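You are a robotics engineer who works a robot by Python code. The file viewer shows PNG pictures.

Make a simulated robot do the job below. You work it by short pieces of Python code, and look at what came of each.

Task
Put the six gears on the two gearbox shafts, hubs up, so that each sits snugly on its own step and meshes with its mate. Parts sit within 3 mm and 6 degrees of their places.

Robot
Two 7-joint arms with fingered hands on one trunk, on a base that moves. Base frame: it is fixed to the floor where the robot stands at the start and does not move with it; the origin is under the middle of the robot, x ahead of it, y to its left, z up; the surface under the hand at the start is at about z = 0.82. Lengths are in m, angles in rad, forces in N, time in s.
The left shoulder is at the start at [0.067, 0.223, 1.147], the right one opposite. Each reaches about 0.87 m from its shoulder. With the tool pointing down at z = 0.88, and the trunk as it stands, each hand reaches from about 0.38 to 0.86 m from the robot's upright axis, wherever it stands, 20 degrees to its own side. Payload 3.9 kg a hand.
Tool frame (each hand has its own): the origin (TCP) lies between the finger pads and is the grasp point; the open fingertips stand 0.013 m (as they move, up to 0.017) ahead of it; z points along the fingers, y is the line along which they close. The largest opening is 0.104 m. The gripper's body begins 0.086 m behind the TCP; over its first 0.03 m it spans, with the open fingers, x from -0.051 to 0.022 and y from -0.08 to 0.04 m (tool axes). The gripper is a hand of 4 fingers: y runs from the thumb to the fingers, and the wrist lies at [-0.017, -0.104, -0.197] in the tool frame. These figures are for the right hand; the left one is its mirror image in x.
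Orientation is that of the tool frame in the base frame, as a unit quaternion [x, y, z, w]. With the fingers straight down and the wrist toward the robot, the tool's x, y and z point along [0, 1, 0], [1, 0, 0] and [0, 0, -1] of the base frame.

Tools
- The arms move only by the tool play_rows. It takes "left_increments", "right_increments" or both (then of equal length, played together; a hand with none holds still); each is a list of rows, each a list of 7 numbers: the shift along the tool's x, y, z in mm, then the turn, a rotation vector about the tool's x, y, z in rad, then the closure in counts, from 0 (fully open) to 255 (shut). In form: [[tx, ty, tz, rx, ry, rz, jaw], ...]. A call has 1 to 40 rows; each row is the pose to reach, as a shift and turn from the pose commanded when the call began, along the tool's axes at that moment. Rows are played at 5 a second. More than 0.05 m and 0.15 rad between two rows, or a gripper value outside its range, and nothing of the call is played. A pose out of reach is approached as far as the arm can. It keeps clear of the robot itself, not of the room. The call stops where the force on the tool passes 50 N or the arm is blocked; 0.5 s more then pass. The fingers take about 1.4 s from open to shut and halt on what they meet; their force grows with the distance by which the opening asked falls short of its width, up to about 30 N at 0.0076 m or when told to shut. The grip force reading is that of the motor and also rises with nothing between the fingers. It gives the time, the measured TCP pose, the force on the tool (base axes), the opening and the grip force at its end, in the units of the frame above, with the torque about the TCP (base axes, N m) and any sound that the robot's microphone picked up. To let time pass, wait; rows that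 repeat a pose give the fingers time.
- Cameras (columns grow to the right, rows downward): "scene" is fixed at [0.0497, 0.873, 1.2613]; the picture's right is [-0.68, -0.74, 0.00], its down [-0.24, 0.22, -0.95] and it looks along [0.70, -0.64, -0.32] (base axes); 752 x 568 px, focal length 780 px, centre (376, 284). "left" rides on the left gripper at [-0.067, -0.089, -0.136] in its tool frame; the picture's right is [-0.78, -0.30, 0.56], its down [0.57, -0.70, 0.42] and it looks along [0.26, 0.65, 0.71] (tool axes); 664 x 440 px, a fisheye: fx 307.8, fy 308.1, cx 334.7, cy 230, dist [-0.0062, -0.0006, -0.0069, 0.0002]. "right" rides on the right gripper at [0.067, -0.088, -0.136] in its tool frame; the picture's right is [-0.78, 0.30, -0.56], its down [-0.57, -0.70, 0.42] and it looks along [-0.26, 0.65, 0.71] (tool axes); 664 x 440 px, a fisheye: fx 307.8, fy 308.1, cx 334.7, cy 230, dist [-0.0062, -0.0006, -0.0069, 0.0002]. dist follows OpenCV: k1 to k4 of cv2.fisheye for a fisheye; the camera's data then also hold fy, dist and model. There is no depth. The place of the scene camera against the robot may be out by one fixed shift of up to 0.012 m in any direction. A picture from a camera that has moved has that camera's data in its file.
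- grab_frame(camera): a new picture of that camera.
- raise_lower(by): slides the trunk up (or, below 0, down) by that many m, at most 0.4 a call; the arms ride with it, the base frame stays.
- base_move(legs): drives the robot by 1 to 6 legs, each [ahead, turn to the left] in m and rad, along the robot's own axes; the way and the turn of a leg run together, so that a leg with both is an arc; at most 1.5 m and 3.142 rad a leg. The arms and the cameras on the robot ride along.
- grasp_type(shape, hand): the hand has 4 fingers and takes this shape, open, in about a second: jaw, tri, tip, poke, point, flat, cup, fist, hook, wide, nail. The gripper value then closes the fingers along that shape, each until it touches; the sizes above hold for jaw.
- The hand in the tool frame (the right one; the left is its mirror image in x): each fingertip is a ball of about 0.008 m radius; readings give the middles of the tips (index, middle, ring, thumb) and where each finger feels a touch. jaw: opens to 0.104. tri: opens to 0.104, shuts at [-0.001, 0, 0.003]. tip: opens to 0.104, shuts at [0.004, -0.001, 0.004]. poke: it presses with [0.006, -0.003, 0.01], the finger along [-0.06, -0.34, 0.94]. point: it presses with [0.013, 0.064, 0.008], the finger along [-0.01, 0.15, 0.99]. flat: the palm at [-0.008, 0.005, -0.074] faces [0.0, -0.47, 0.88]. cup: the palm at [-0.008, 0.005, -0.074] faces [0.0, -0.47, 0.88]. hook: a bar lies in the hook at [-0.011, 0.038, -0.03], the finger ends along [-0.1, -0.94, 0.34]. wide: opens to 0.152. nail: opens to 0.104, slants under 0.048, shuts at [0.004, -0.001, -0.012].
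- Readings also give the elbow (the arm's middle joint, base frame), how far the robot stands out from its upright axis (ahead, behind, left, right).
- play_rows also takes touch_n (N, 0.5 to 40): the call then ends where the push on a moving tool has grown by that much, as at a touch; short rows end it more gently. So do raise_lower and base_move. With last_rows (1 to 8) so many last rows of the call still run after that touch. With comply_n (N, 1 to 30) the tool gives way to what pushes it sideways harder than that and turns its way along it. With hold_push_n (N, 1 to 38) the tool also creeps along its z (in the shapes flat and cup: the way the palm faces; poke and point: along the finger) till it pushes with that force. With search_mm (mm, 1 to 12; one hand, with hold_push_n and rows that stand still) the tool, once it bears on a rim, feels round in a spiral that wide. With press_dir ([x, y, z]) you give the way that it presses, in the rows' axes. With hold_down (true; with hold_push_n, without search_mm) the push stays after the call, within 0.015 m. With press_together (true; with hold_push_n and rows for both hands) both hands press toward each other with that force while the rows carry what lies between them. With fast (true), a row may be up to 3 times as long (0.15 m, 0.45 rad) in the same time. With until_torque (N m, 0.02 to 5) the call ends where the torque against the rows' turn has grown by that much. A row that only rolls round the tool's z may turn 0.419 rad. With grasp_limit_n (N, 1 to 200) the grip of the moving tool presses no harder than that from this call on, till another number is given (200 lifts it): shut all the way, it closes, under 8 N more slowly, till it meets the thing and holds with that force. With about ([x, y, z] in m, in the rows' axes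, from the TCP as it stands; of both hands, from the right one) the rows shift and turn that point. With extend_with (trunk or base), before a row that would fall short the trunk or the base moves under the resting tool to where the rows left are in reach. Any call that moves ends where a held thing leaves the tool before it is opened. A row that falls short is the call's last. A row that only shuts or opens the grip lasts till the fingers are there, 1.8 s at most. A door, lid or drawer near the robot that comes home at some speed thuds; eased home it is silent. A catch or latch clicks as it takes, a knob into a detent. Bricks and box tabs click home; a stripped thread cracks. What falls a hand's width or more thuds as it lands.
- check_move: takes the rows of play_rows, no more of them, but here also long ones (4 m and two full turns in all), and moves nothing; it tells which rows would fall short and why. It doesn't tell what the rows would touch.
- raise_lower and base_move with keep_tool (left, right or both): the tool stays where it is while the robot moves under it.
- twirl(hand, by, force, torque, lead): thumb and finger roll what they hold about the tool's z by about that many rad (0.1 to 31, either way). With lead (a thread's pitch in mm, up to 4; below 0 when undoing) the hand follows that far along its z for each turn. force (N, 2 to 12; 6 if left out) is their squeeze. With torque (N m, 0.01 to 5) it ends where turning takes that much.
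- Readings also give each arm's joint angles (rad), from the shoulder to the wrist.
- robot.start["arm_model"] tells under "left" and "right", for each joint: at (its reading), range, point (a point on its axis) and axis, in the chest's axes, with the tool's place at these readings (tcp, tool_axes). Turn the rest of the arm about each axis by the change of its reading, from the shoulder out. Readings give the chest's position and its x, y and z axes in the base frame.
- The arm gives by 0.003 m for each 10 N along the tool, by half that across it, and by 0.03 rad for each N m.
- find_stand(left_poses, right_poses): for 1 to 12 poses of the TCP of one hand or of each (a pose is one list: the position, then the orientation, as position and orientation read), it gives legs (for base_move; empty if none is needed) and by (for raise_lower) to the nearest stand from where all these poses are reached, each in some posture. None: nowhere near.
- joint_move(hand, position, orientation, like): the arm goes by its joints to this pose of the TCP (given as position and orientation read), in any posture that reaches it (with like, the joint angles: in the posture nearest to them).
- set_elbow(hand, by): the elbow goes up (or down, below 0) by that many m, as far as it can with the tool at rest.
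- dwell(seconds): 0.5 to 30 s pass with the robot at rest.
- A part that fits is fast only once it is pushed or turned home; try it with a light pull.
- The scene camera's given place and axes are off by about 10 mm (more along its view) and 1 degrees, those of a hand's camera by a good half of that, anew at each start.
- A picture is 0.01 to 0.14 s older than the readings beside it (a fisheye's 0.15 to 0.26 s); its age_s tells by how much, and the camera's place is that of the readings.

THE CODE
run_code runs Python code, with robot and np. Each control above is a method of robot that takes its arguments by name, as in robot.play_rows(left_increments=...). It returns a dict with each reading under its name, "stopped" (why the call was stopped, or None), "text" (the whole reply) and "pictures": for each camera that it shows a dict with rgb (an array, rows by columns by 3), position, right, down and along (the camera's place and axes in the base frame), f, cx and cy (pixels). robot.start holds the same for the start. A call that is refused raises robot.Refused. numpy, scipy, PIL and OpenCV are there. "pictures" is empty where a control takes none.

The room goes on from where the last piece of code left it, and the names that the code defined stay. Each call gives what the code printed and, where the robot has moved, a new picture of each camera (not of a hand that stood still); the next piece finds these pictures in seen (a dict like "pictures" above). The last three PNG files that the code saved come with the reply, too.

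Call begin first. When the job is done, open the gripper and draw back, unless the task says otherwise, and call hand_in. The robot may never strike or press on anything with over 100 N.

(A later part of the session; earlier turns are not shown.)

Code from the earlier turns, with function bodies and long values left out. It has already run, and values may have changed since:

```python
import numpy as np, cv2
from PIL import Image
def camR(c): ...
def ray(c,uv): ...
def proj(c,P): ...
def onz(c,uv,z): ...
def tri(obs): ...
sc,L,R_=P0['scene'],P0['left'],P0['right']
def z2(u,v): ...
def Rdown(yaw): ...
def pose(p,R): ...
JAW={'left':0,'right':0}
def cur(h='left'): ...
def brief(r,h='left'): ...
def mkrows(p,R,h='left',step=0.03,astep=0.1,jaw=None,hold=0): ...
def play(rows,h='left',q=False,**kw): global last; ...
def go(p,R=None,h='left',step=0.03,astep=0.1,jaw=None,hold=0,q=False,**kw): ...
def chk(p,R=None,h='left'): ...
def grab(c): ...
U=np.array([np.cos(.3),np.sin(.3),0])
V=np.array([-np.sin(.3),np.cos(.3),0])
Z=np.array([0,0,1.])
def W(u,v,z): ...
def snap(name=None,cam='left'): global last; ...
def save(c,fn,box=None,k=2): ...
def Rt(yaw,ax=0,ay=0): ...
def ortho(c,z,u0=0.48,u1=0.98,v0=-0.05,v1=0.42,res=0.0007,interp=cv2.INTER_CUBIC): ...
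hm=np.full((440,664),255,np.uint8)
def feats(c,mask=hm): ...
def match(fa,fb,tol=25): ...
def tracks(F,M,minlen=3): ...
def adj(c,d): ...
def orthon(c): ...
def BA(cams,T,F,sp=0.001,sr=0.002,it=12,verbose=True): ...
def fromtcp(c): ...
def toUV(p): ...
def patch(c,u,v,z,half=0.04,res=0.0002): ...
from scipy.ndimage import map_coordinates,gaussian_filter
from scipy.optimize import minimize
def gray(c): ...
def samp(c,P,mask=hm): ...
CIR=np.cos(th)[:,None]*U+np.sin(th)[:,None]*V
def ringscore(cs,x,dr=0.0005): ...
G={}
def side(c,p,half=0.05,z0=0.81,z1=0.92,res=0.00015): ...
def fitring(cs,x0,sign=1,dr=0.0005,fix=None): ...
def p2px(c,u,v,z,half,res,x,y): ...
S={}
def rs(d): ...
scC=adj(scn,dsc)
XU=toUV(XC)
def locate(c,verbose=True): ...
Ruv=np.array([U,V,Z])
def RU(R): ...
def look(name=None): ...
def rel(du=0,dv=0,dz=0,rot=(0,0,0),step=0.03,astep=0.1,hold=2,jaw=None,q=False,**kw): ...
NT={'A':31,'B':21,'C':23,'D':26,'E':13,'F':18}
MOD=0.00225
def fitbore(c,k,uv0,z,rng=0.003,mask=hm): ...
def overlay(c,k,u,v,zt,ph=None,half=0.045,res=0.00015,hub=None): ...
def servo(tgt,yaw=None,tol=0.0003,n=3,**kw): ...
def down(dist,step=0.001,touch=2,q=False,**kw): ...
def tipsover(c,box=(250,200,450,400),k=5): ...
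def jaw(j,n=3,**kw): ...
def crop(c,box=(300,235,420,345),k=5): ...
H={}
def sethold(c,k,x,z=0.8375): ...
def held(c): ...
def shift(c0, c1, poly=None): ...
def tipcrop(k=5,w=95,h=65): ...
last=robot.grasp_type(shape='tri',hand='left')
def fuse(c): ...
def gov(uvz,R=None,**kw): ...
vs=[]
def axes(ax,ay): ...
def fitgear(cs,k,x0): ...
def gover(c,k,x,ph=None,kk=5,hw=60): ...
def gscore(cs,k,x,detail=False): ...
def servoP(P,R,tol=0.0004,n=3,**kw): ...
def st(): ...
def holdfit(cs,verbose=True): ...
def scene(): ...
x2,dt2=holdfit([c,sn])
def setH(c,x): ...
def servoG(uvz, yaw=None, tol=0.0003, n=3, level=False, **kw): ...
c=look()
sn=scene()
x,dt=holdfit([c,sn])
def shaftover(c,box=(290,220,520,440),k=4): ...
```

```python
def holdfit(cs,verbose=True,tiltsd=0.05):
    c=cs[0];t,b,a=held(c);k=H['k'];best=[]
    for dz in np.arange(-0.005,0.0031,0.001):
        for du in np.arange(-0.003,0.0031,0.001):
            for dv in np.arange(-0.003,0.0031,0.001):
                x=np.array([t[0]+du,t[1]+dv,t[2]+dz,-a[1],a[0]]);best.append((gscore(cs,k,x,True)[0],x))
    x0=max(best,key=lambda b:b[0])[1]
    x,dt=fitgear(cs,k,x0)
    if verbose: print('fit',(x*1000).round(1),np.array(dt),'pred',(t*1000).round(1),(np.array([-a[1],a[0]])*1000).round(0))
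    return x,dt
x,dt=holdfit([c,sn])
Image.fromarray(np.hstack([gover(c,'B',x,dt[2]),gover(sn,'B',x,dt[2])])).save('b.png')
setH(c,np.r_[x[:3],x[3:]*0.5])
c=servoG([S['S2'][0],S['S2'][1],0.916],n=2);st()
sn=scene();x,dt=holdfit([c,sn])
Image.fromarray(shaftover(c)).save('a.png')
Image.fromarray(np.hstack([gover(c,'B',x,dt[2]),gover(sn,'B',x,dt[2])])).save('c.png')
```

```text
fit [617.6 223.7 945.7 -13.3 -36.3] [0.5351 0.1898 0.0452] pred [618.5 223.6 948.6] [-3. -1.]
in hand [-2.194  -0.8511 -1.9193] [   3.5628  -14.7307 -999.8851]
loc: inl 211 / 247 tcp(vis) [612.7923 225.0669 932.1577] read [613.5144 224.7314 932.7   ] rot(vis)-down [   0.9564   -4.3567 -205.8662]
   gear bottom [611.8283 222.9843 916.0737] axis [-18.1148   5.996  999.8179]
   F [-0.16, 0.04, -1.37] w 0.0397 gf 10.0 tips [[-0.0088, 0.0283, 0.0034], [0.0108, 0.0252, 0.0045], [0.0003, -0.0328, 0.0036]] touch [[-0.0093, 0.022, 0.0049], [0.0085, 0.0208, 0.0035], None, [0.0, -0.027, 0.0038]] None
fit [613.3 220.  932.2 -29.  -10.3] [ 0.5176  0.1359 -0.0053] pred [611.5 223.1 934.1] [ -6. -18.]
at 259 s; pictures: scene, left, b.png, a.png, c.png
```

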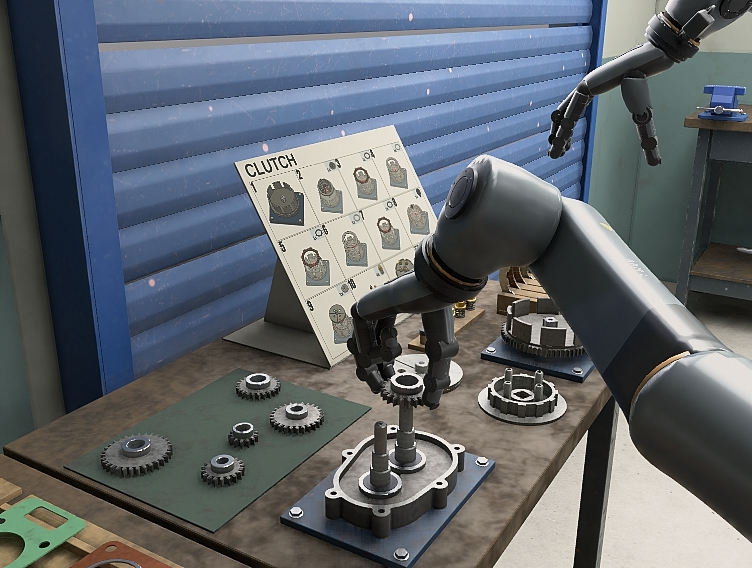

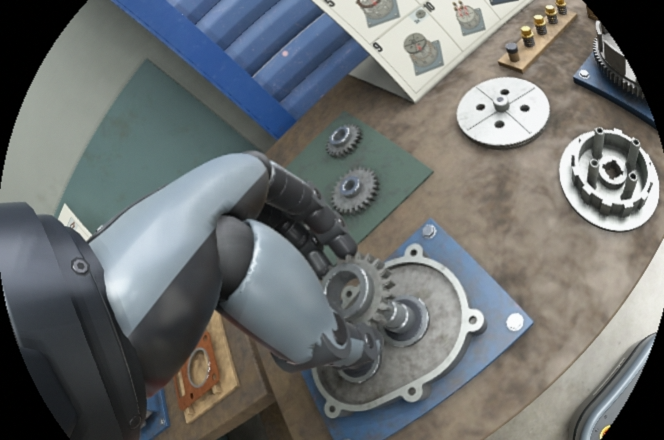

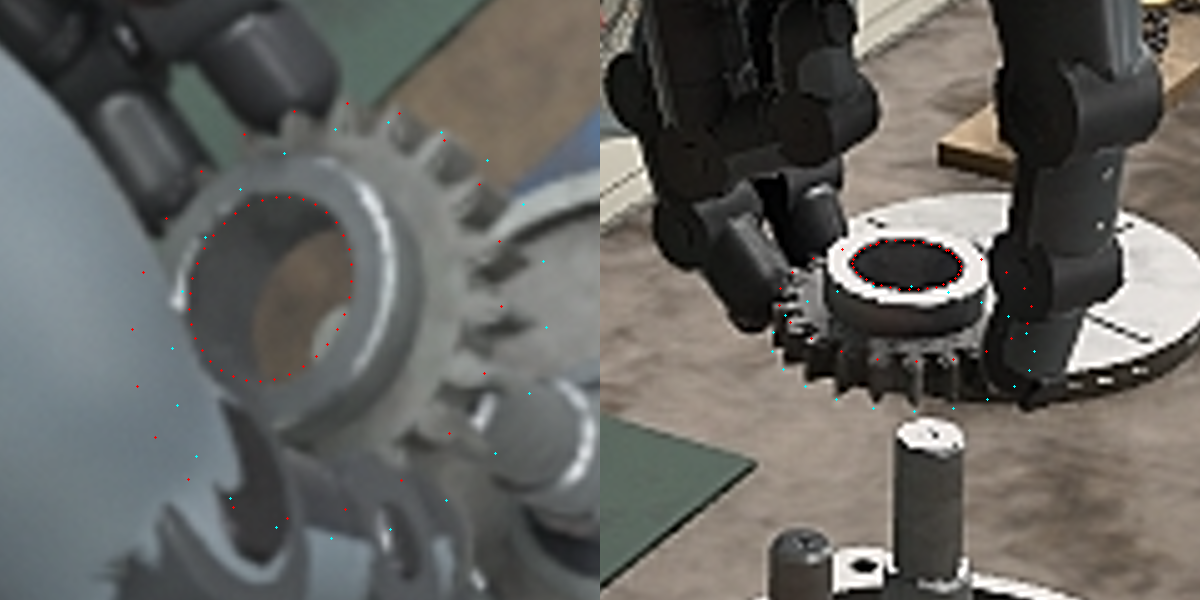

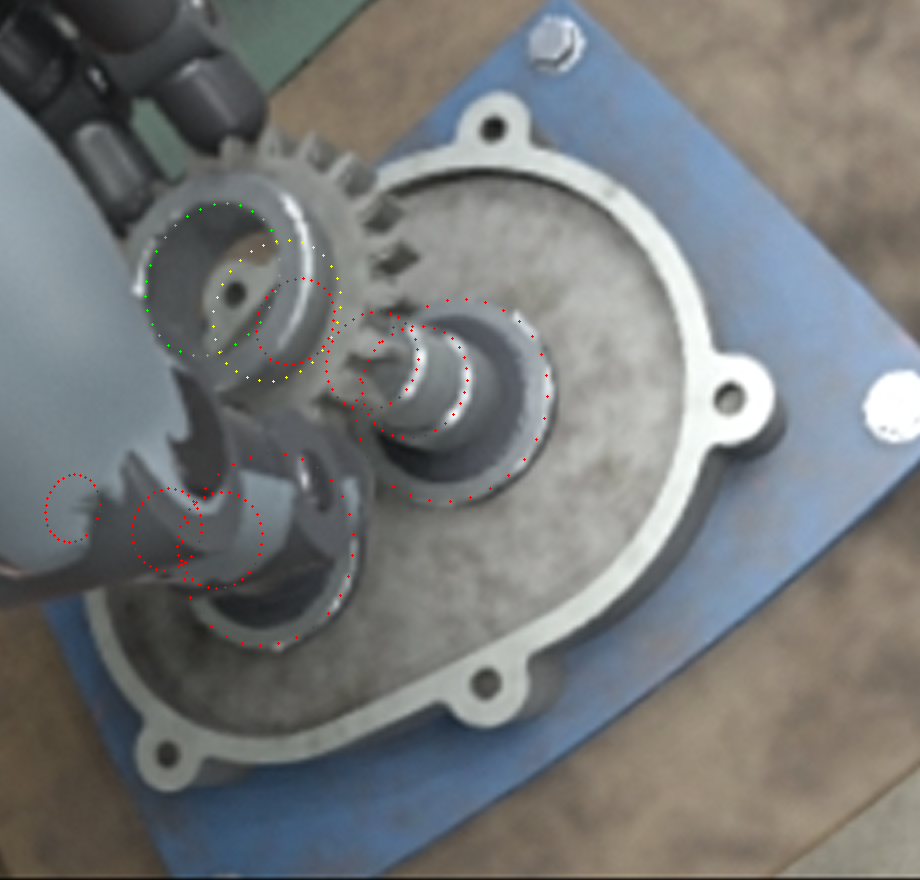

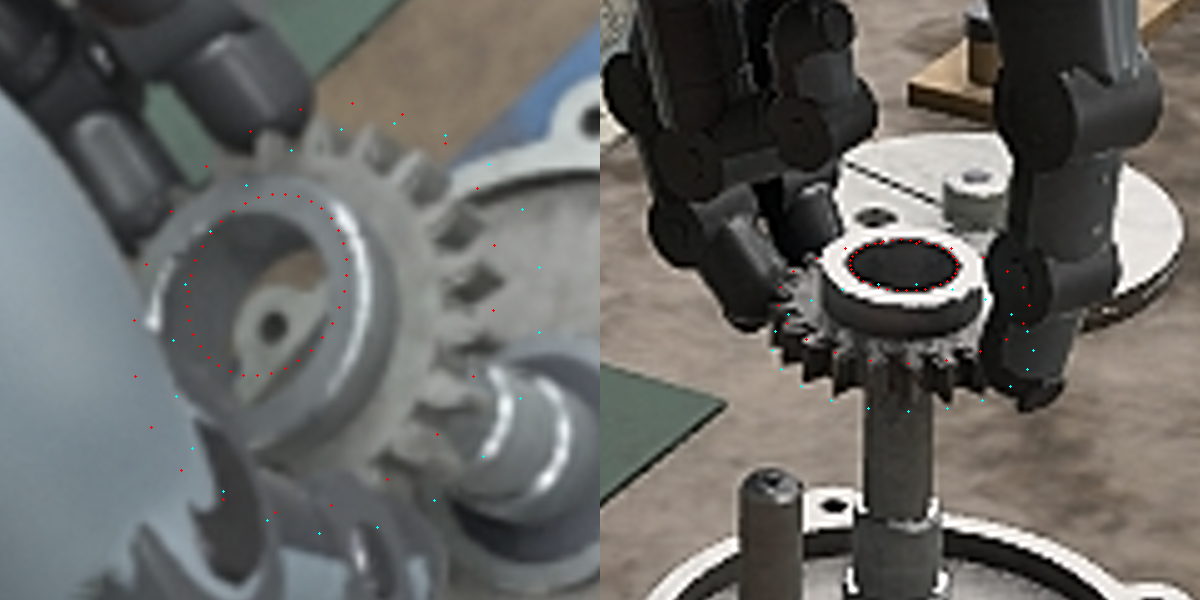

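```python
def colimg(c):
    if 'cf' not in c: c['cf']=np.sqrt(c['rgb'].astype(float))
    return c['cf']
def sampc(c,P):
    px=proj(c,P.reshape(-1,3));im=colimg(c)
    g=np.stack([map_coordinates(im[...,i],[px[:,1],px[:,0]],order=1,mode='nearest') for i in range(3)],1)
    ok=np.ones(len(px),bool)
    if c.get('cam')=='left': ok=map_coordinates(hm,[px[:,1],px[:,0]],order=0,mode='constant')>0
    return g,ok
def edge(c,P,Nn,d=0.0004,s0=1.0):
    a,ok=sampc(c,P+Nn*d);b,_=sampc(c,P-Nn*d);return np.tanh(np.linalg.norm(a-b,axis=1)/1.732/s0)*ok
def escore(cs,k,x,detail=False):
    R=axes(x[3],x[4]);C=W(*x[:3]);cir=CIR[::4]@R.T;a=R@Z;rb=G[k][3]+0.0004;out=[]
    for c in cs:
        scn_=c.get('cam')=='scene';d=0.0008 if scn_ else 0.0005
        e1=edge(c,C+cir*rb,cir,d,3 if scn_ else 1.0).mean()
        Pb=C-0.018*a+cir*rb;v=c['position']-Pb;t=((C-Pb)@a)/(v@a);vis=np.linalg.norm(Pb+v*t[:,None]-C,axis=1)<rb-0.001
        e2=0 if scn_ else (edge(c,Pb,cir,d)*vis).mean()
        out.append((e1,e2))
    if detail:return out
    return sum(a+b for a,b in out)
def holdfit(cs,tsd=0.03,rng=0.002):
    c=cs[0];t,b,a=held(c);k=H['k'];best=[];t0=np.array([-a[1],a[0]])
    f=lambda x:escore(cs,k,x)+1.0*gscore(cs,k,x,True)[1]-0.01*np.sum(((x[3:]-t0)/tsd)**2)
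    gr=np.arange(-rng,rng+1e-5,0.001)
    for dz in gr:
        for du in gr:
            for dv in gr:
                x=np.array([t[0]+du,t[1]+dv,t[2]+dz,*t0]);best.append((escore(cs,k,x),x))
    sc_=np.array([1000,1000,1000,40,40]);x0=max(best,key=lambda b:b[0])[1]*sc_
    for rep in range(2):
        o=minimize(lambda x:-f(x/sc_),x0,method='Nelder-Mead',options=dict(initial_simplex=np.vstack([x0,x0+np.eye(5)*0.6]),xatol=0.02,fatol=1e-4));x0=o.x
    x=x0/sc_;dt=gscore(cs,k,x,True)
    print('fit',(x*1000).round(1),np.round(escore(cs,k,x,True),2).ravel(),np.round(dt[1:],3),'pred',(t*1000).round(1),(t0*1000).round(0))
    return x,dt
def gover(c,k,x,ph=None,kk=5,hw=60):
    R=axes(x[3],x[4]);C=W(*x[:3]);cir=CIR@R.T;a=R@Z
    cx,cy=proj(c,C-0.008*a)[0].astype(int);x0,y0=cx-hw,cy-hw
    im=cv2.warpAffine(c['rgb'],np.array([[kk,0,-x0*kk],[0,kk,-y0*kk]],float),(2*hw*kk,2*hw*kk),flags=cv2.INTER_CUBIC)
    def dots(P,col):
        for p in proj(c,P): cv2.circle(im,tuple(map(int,((p-(x0,y0))*kk).round())),1,col,-1)
    dots(C+cir[::10]*(G[k][3]+.0004),(255,0,0))
    if c.get('cam')=='left':dots(C-0.018*a+cir[::10]*(G[k][3]+.0004),(255,255,0))
    if ph is not None:
        t=ph+2*np.pi*np.arange(NT[k])/NT[k];d=(np.cos(t)[:,None]*U+np.sin(t)[:,None]*V)@R.T
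        dots(C-0.008*a+d*MOD*(NT[k]/2+0.5),(255,0,0));dots(C-0.017*a+d*MOD*(NT[k]/2+1),(0,255,255))
    return im
x,dt=holdfit([c,sn]);im1=np.hstack([gover(c,'B',x,dt[2]),gover(sn,'B',x,dt[2])])
down(0.022,0.002,2);rel(hold=3,q=True);st()
c=look();sn=scene();x,dt=holdfit([c,sn])
Image.fromarray(np.vstack([im1,np.hstack([gover(c,'B',x,dt[2]),gover(sn,'B',x,dt[2])])])).save('b.png')
Image.fromarray(shaftover(c)).save('a.png')
```

```text
fit [611.8 222.8 933.7 -27.2 -20.1] [0.44 0.08 0.97 0.  ] [0.169 0.023] pred [611.5 223.1 934.1] [ -6. -18.]
t 262.1 stop: None | p [0.5197, 0.3978, 0.9094] F [-1.0, 0.1, -1.2] T [-0.01, 0.0, 0.01] w 0.0397 gf 9.4
   F [-0.18, -0.02, -1.07] w 0.0397 gf 10.4 tips [[-0.0088, 0.0283, 0.0034], [0.0105, 0.0243, 0.0042], [0.0003, -0.0328, 0.0036]] touch [[-0.0091, 0.0221, 0.0037], [0.0086, 0.0209, 0.0046], None, [-0.0001, -0.0264, 0.0044]] None
loc: inl 170 / 210 tcp(vis) [612.7139 225.4133 910.1227] read [614.1418 226.4215 909.7   ] rot(vis)-down [   0.2742   -4.1226 -205.3983]
fit [611.6 223.6 912.1 -25.5 -33.4] [0.46 0.1  0.92 0.  ] [0.183 0.047] pred [611.4 223.4 912. ] [ -7. -18.]
at 263 s; pictures: scene, left, b.png, a.png
```

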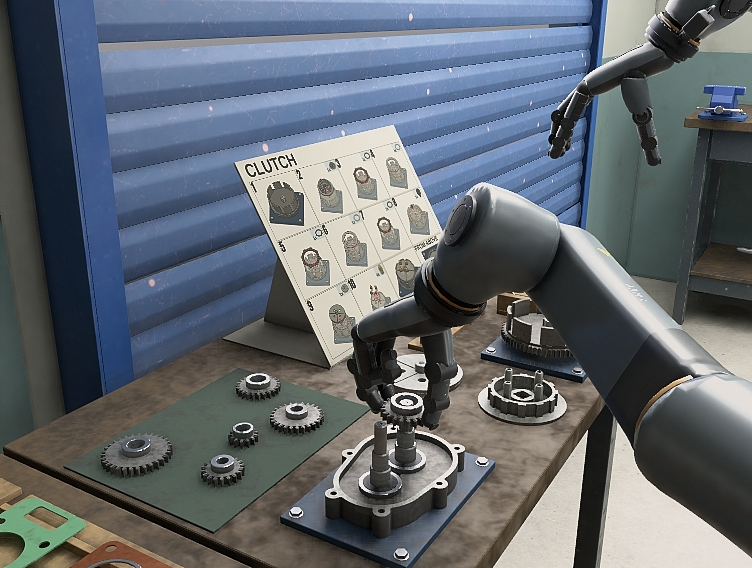

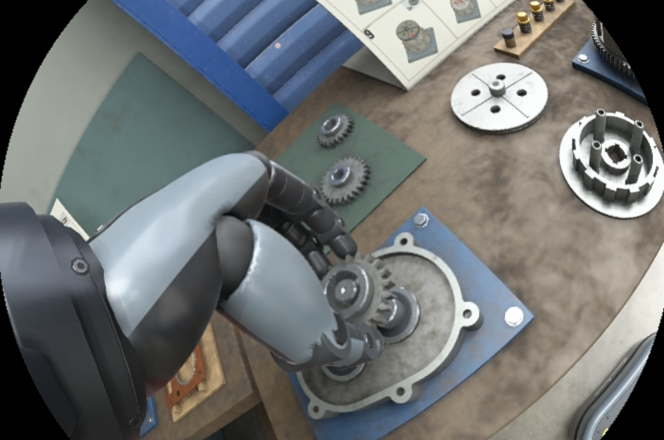

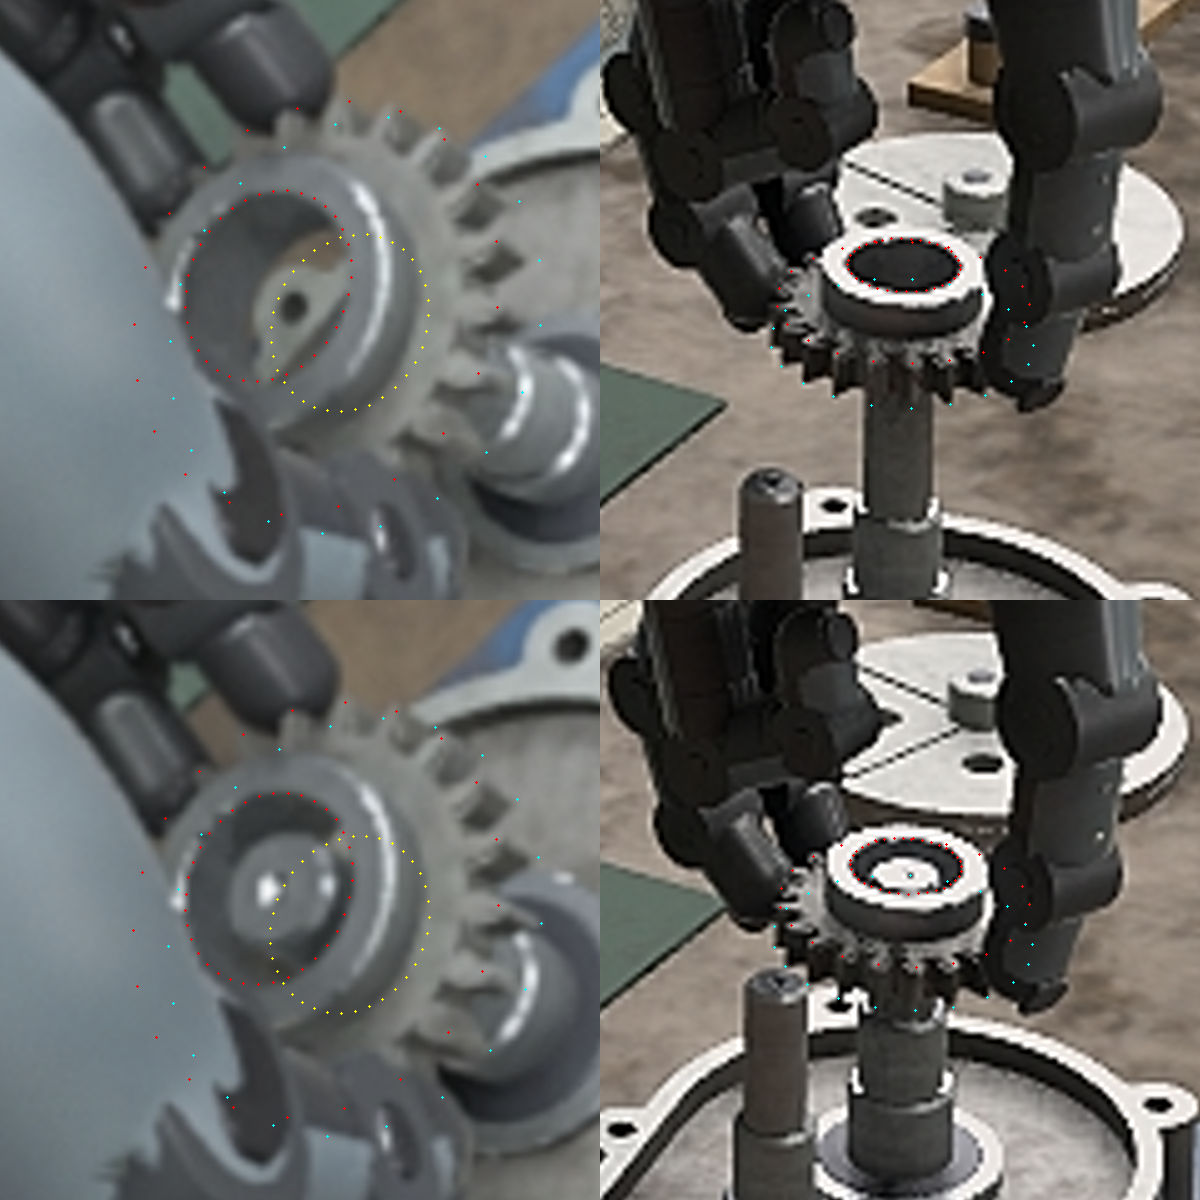

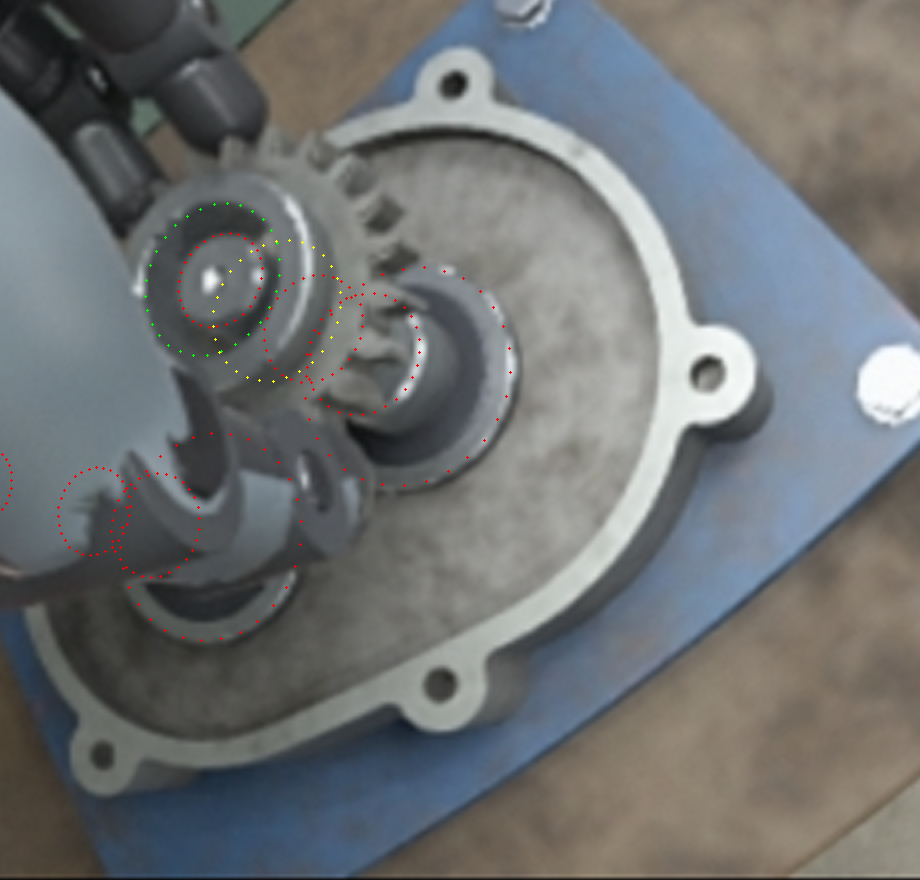

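```python
m=(XU[:,0]>0.73)&(XU[:,0]<0.91)&(XU[:,1]>0.115)&(XU[:,1]<0.37)&(XU[:,2]<0.826)
print('mat pts',np.sort(XU[m,2]).round(4))
m=(XU[:,0]>0.68)&(XU[:,0]<0.71)&(XU[:,1]>0.05)&(XU[:,1]<0.35)&(XU[:,2]<0.826);print('table',np.median(XU[m,2]))
sc0=dict(scC);sc0['rgb']=sc['rgb'];sc0.pop('g',None);sc0.pop('cf',None)
ims=[]
for k in 'DAE':
    p=W(*G[k][:3]);d=p-scC['position'];d[2]=0;d/=np.linalg.norm(d)
    rt=MOD*(NT[k]/2+1)
    im=side(sc0,p-d*rt,0.015,0.812,0.845,0.00005).copy()
    for z in np.arange(0.816,0.845,0.002):
        y=int((0.845-z)/0.00005);cv2.line(im,(0,y),(60,y),(255,0,0),1);cv2.putText(im,'%.3f'%z,(0,y-2),0,0.45,(255,255,0))
    ims.append((255*(im[:660,:600]/255.)**0.6).astype(np.uint8))
Image.fromarray(np.hstack(ims)).save('a.png')
save(vs[2],'b.png',(330,150,560,380),4)
```

```text
mat pts [0.727  0.7872 0.7886 0.8037 0.8148 0.8161 0.8191 0.8199 0.8202 0.8202 0.8203 0.8222 0.8228 0.8231 0.8236 0.8236 0.8241 0.8243 0.8258]
table 0.8180413164376913
at 263 s; pictures: a.png, b.png
```

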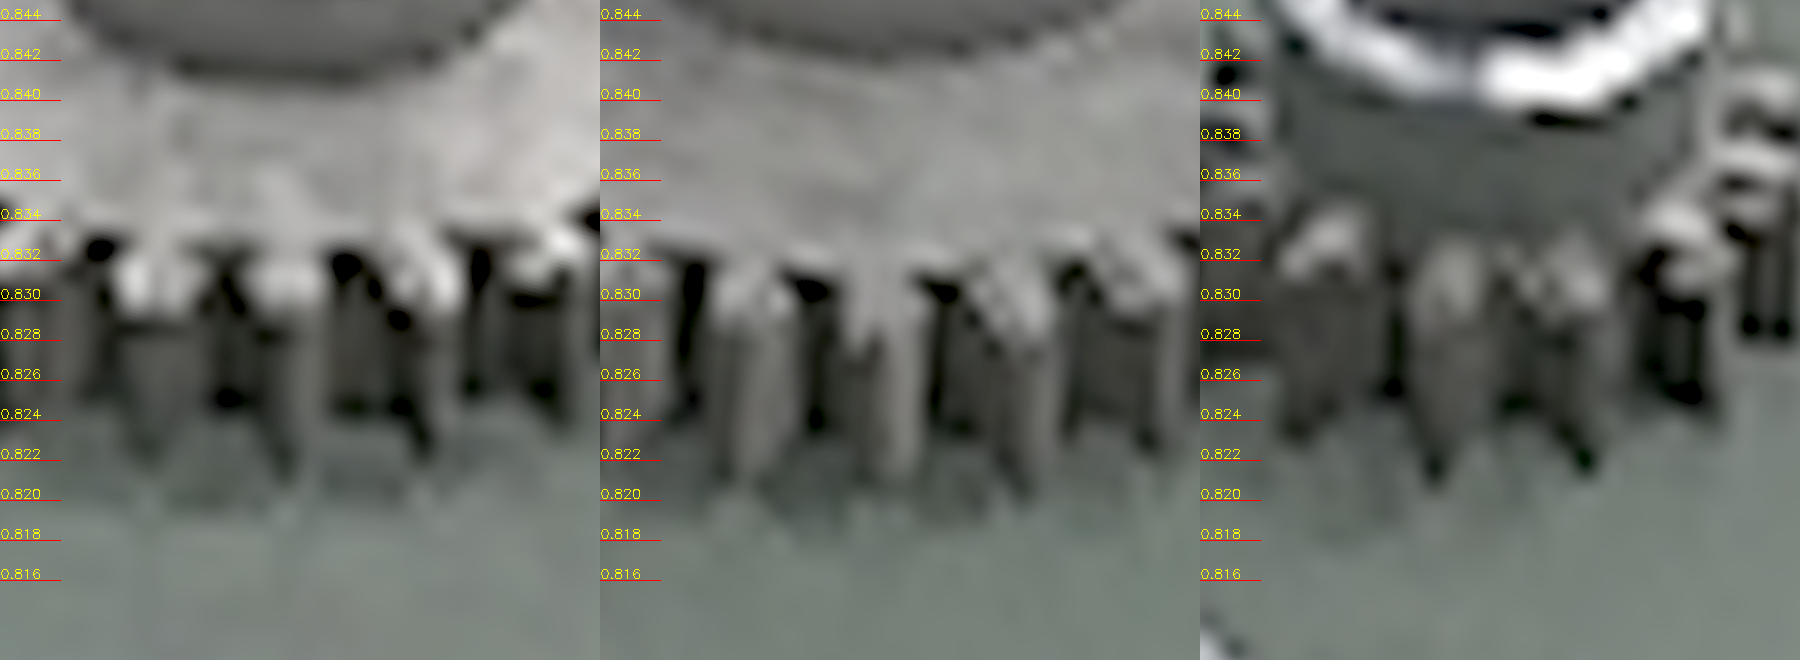

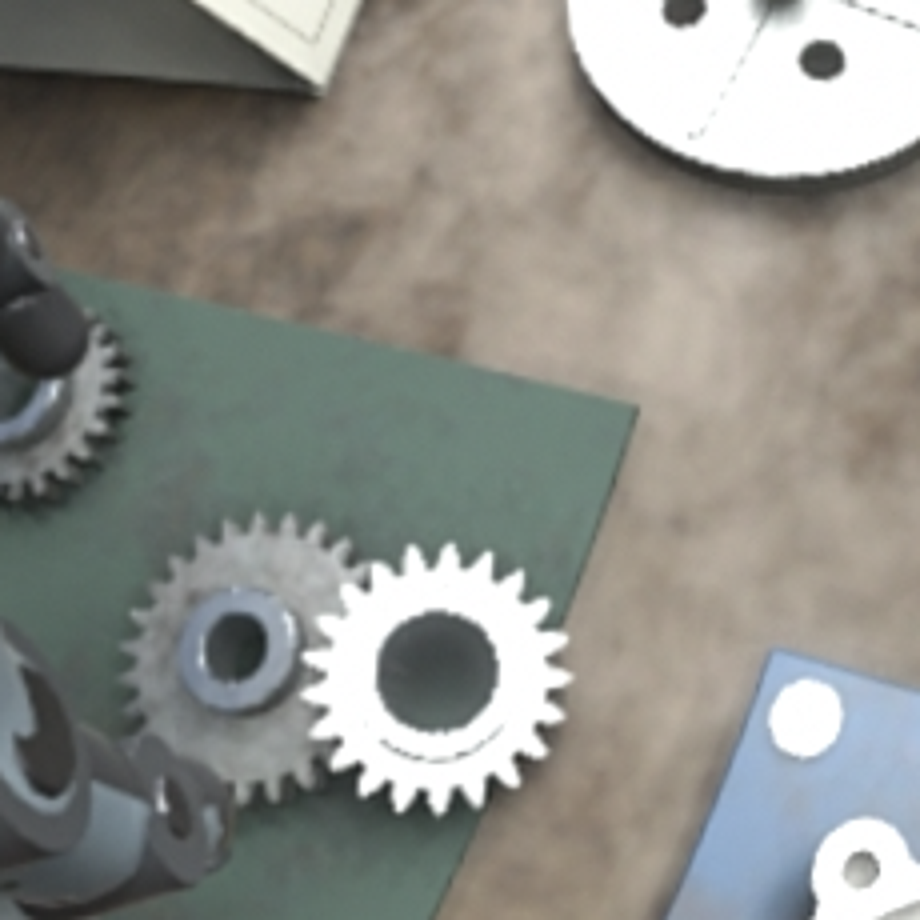

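```python
GH=0.017
def held(c):
    top=c['vp']+c['vR']@H['p'];a=c['vR']@H['a'];bot=top-GH*a
    return toUV(top)[0],toUV(bot)[0],Ruv@a
setH(c,np.r_[x[:3],-0.008,-0.012])
down(0.026,0.002,2);st()
c=servoG([S['S2'][0]-0.0002,S['S2'][1],0.8665],n=2,tol=0.0002);st()
def feed(n,dz=0.001,fmax=3.5):
    for i in range(n):
        rel(0,0,-dz,hold=4,q=True);c=locate(snap(),False);f=Ruv@np.array(last['left_mean force'])
        print('F',f.round(1),'bot',(held(c)[1]*1000).round(1),'T',last['left_ft_torque'],last['stopped'])
        if f[2]>fmax or np.hypot(f[0],f[1])>fmax or last['stopped']:break
    return c
c=feed(9)
sn=scene();x,dt=holdfit([c,sn])
Image.fromarray(np.hstack([gover(c,'B',x,dt[2]),gover(sn,'B',x,dt[2])])).save('b.png')
```

```text
in hand [-1.989  -0.7121 -1.9778] [   6.0783   -9.3136 -999.9382]
t 265.9 stop: None | p [0.5182, 0.3965, 0.8844] F [0.2, -0.2, -0.8] T [-0.02, 0.0, 0.0] w 0.0397 gf 9.7
   F None w 0.0397 gf 9.7 tips [[-0.0088, 0.0283, 0.0034], [0.0105, 0.0243, 0.0042], [0.0003, -0.0328, 0.0036]] touch [[-0.0093, 0.0226, 0.0043], [0.0095, 0.021, 0.0042], None, [0.0001, -0.0271, 0.0035]] None
loc: inl 149 / 192 tcp(vis) [612.6603 225.527  881.0996] read [613.2071 225.7685 881.4   ] rot(vis)-down [  -0.1874   -4.1005 -205.6378]
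   gear bottom [611.7518 223.5827 866.0758] axis [-11.9284   8.4581 999.8931]
   F [0.25, 0.01, -1.03] w 0.0397 gf 10.1 tips [[-0.0088, 0.0283, 0.0034], [0.0105, 0.0243, 0.0042], [0.0003, -0.0328, 0.0036]] touch [[-0.0085, 0.0223, 0.0031], [0.0096, 0.021, 0.0046], None, [0.0002, -0.0272, 0.0045]] None
F [-0.2 -0.1 -1.1] bot [611.3 223.1 865.1] T [-0.02, 0.0, -0.01] None
F [-0.2  0.2 -1.3] bot [611.5 223.2 864.5] T [-0.01, -0.01, 0.03] None
F [-0.2 -0.  -1.1] bot [611.7 223.4 863.6] T [0.03, -0.01, -0.03] None
F [-0.   0.1 -1.4] bot [611.7 223.4 862.2] T [-0.03, -0.03, -0.01] None
F [ 0.   0.2 -1.6] bot [611.4 222.9 861.3] T [0.02, 0.0, 0.0] None
F [-0.7  0.1 -0.9] bot [611.5 223.4 860.2] T [0.0, -0.02, -0.02] None
F [-0.2  0.1 -1. ] bot [611.6 223.4 859.7] T [-0.02, -0.01, 0.0] None
F [ 0.2  0.1 -1. ] bot [611.3 223.2 857.8] T [0.03, -0.04, 0.02] None
F [-0.1  0.  -1.1] bot [611.3 223.1 857.5] T [0.05, 0.03, -0.01] None
fit [611.9 222.9 873.8  15.8 -37.7] [0.39 0.12 0.75 0.  ] [0.159 0.034] pred [611.1 223.2 874.5] [ -7. -12.]
at 278 s; pictures: scene, left, b.png
```

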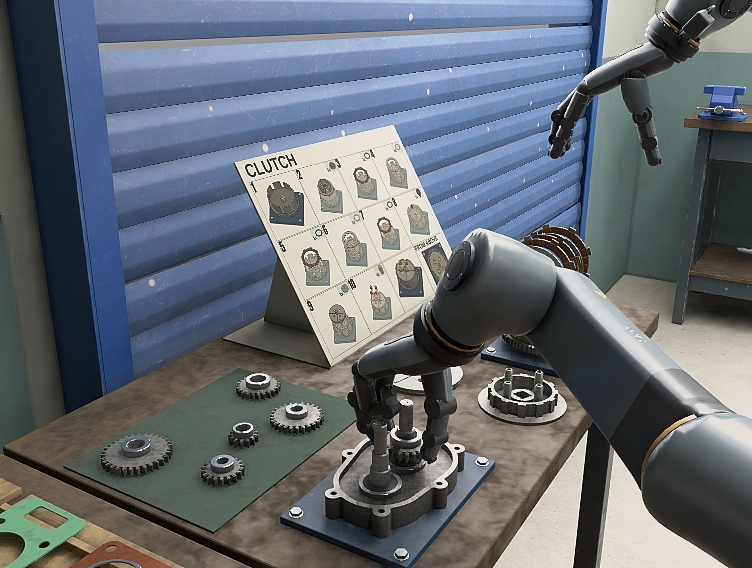

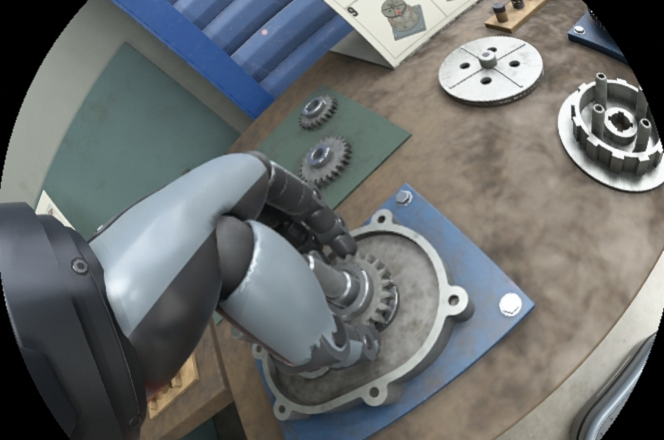

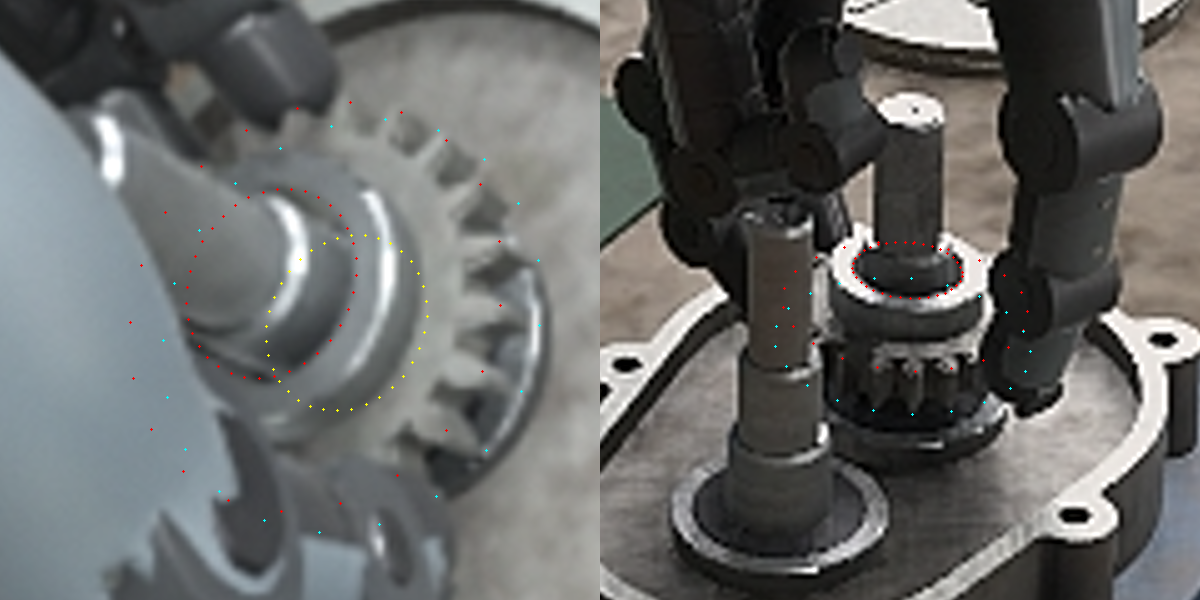

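```python
c=feed(13,fmax=1.5);st()
sn=scene();x,dt=holdfit([c,sn])
Image.fromarray(np.hstack([gover(c,'B',x,dt[2]),gover(sn,'B',x,dt[2])])).save('b.png')
```

```text
F [-0.4 -0.3 -0.7] bot [611.6 223.2 856.2] T [0.01, -0.02, -0.03] None
F [-0.3  0.2 -0.7] bot [611.5 223.4 855.5] T [-0.03, -0.04, -0.01] None
F [-0.4 -0.1 -1.1] bot [611.8 223.3 854.3] T [-0.01, 0.03, 0.01] None
F [-0.5 -0.  -1.3] bot [611.6 223.6 853.5] T [-0.02, -0.01, 0.02] None
F [-0.4 -0.3 -1. ] bot [611.7 223.6 853. ] T [-0.02, -0.02, 0.01] None
F [ 1.6 -0.4  3.4] bot [612.6 223.  854.2] T [-0.02, 0.15, 0.02] None
   F [1.64, 0.11, 3.37] w 0.0345 gf 10.0 tips [[-0.0091, 0.0263, 0.004], [0.0105, 0.0242, 0.0045], [-0.0002, -0.0263, 0.0021]] touch [[-0.0093, 0.021, 0.0053], [0.0115, 0.0196, 0.005], None, [-0.0001, -0.0229, 0.0072]] None
fit [610.4 222.4 870.4  20.  -10.9] [0.37 0.04 0.48 0.  ] [0.099 0.034] pred [612.4 223.2 871.2] [ -7. -12.]
at 285 s; pictures: scene, left, b.png
```

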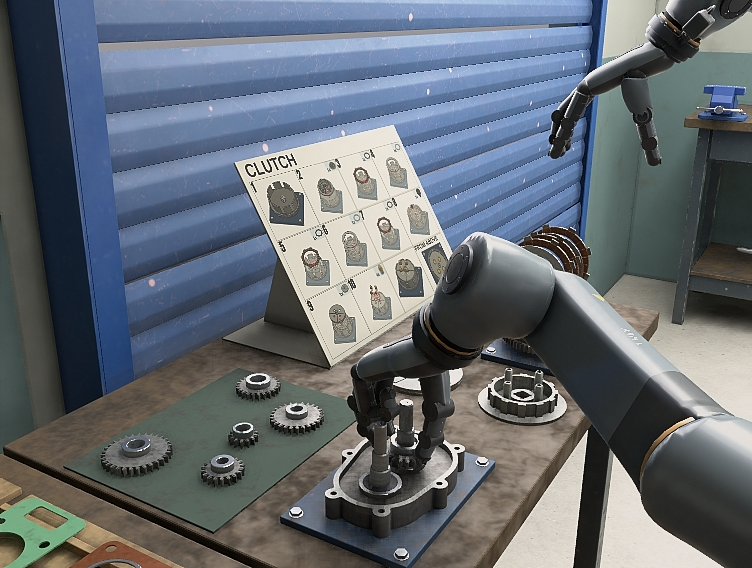

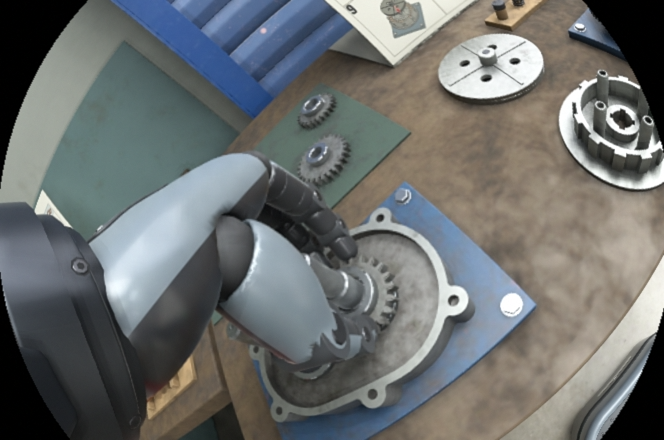

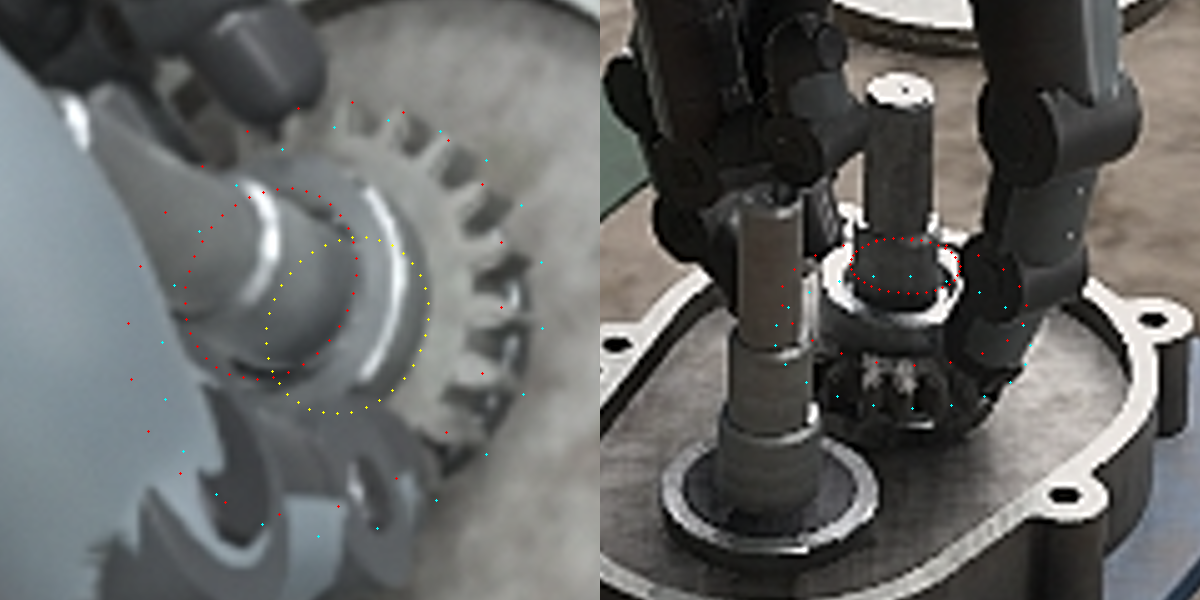

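```python
jaw(112,n=4);H.clear()
rel(0,0,0.075,step=0.01,hold=2,touch_n=4)
gov((0.64,0.29,0.96),Rt(0.3),hold=3);c=look();sn=scene()
x,dt=fitgear([c,sn],'B',[*S['S2'][:2],0.863,0,0]);print(x*1000,dt)
Image.fromarray(np.hstack([gover(c,'B',x,dt[2]),gover(sn,'B',x,dt[2])])).save('b.png')
```

```text
t 288.1 stop: None | p [0.5217, 0.3967, 0.8704] F [-0.3, -0.1, 0.0] T [0.0, -0.02, 0.01] w 0.0578 gf 0.0
  tips [[-0.009, 0.0373, 0.0043], [0.0114, 0.037, 0.0041], [0.029, -0.007, -0.0539], [-0.0004, -0.0373, 0.0031]] touch None mF [-0.21, -0.05, -0.27]
t 291.6 stop: None | p [0.5186, 0.3958, 0.9404] F [-0.2, 0.0, -0.5] T [0.0, 0.02, -0.02] w 0.0578 gf 0.1
t 292.9 stop: None | p [0.532, 0.4693, 0.9612] F [-0.4, -0.8, -0.6] T [0.0, -0.04, 0.02] w 0.0578 gf 0.0
loc: inl 282 / 306 tcp(vis) [644.9117 290.9294 960.8462] read [646.9266 291.1227 961.2   ] rot(vis)-down [-2.0811  4.6268  4.631 ]
[611.9036 223.3102 863.9861 -30.7857 -25.287 ] (np.float64(0.22148170436478273), np.float64(0.28627884954327154), np.float64(0.0339841410422414))
at 293 s; pictures: scene, left, b.png
```

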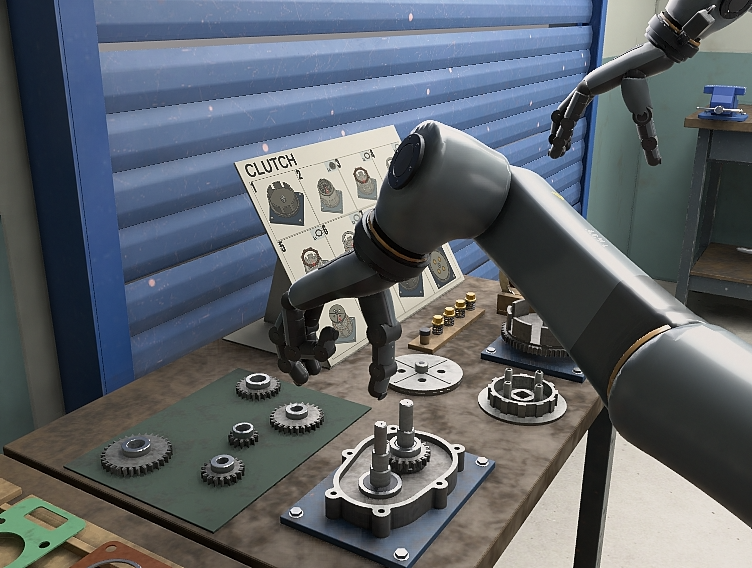

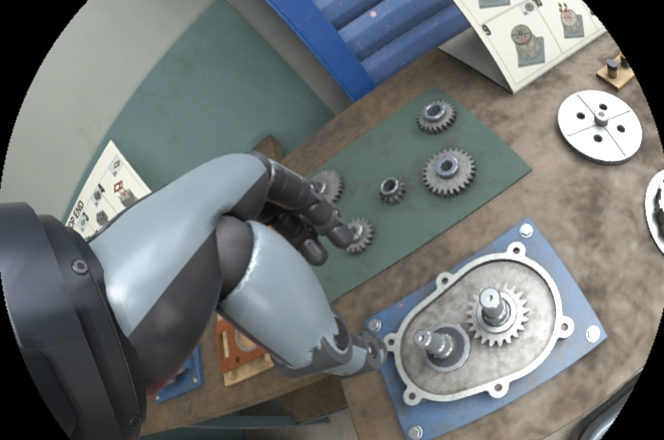

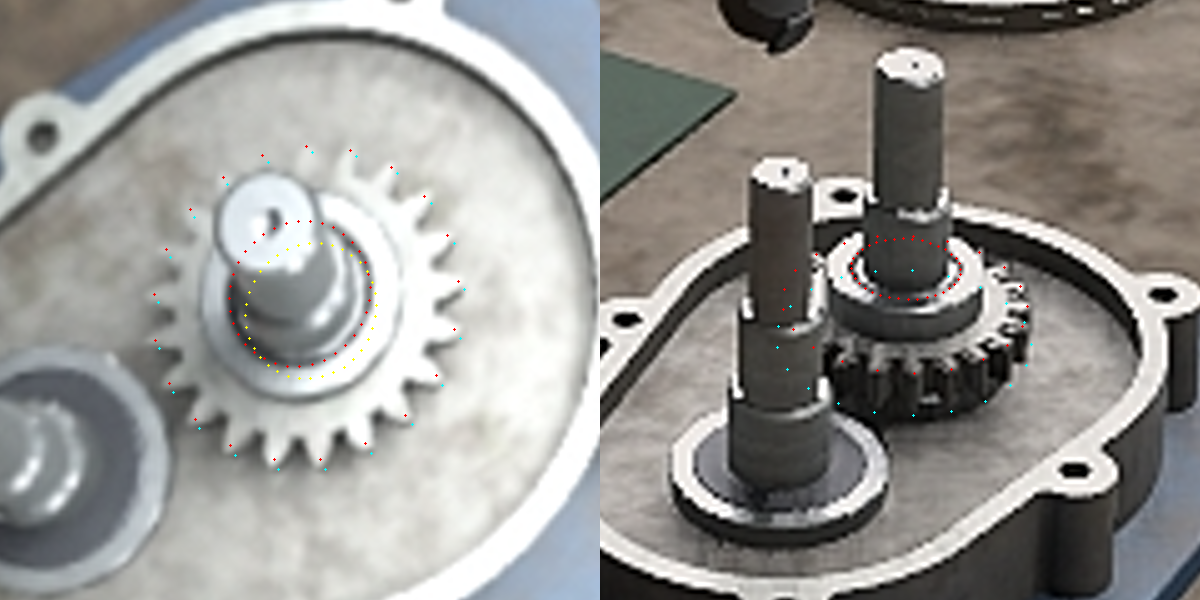

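```python
OFF=W(-0.0012,0,0)
PH={'B':dt[2]}
gov((0.80,0.19,0.93),Rt(0.3))
last=robot.grasp_type(shape='nail',hand='left');JAW['left']=0
gov((0.85,0.17,0.89),Rt(0.3),jaw=148,hold=3);c=look()
x,s_=fitbore(c,'C',G['C'],0.8375,0.004);print(x,s_,G['C']);G['C'][:2]=x
NC=np.array([-0.006,-0.001,0])
def over(k,yaw,z,off):
    R=Rdown(yaw);return W(G[k][0],G[k][1],z)-R@off,R
P,R=over('C',0.3,0.855,NC);go(P-OFF,R,hold=3,step=0.015)
c=look();x,s_=fitbore(c,'C',G['C'],0.8375,0.003);e=W(*x,0)-c['vp']-c['vR']@NC;print('err',toUV(e)[0][:2]*1000,s_)
rel(*toUV(e)[0][:2],0,hold=2,q=True)
down(0.017,0.002,2);down(0.010,0.0005,1.5);c=look();st()
Image.fromarray(tipsover(c)).save('a.png')
save(grab('scene'),'b.png',(190,320,330,430),7)
```

```text
t 294.9 stop: None | p [0.7069, 0.4151, 0.9279] F [-0.3, 0.9, 0.0] T [0.0, -0.01, -0.02] w 0.0578 gf 0.1
t 297.2 stop: None | p [0.7631, 0.416, 0.8909] F [0.4, 0.4, 0.3] T [0.01, 0.0, 0.0] w 0.0436 gf 0.2
loc: inl 46 / 74 tcp(vis) [852.1149 171.2249 890.9802] read [851.9537 171.9085 890.9   ] rot(vis)-down [-1.0223 -2.2786  4.1462]
[0.8634 0.1388] 0.27786117471869803 [0.8636 0.1387 0.8374 0.0097]
t 298.7 stop: None | p [0.7836, 0.3946, 0.8561] F [-0.9, -0.6, 0.1] T [0.0, 0.01, -0.01] w 0.0439 gf 0.1
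loc: inl 32 / 53 tcp(vis) [865.6318 144.5517 855.8809] read [865.2139 145.4061 856.1   ] rot(vis)-down [-2.7535 -1.7908 -4.4379]
err [-1.249   0.1283] 0.24363037702456644
t 301.4 stop: None | p [0.7829, 0.3915, 0.8373] F [-0.1, 0.0, 0.2] T [-0.01, -0.02, 0.02] w 0.0439 gf 0.0
t 305.9 stop: None | p [0.7823, 0.3941, 0.8289] F [-0.2, -0.2, -0.3] T [-0.03, 0.01, 0.0] w 0.0439 gf 0.1
loc: inl 23 / 43 tcp(vis) [864.1152 144.333  828.9042] read [863.8242 145.3127 828.9   ] rot(vis)-down [-0.0909 -1.8969 -2.8164]
   F None w 0.0439 gf 0.1 tips [[-0.0102, 0.0287, -0.0118], [0.0112, -0.0037, -0.0463], [0.0001, -0.0315, -0.0129]] touch None None
at 306 s; pictures: scene, left, a.png, b.png
```

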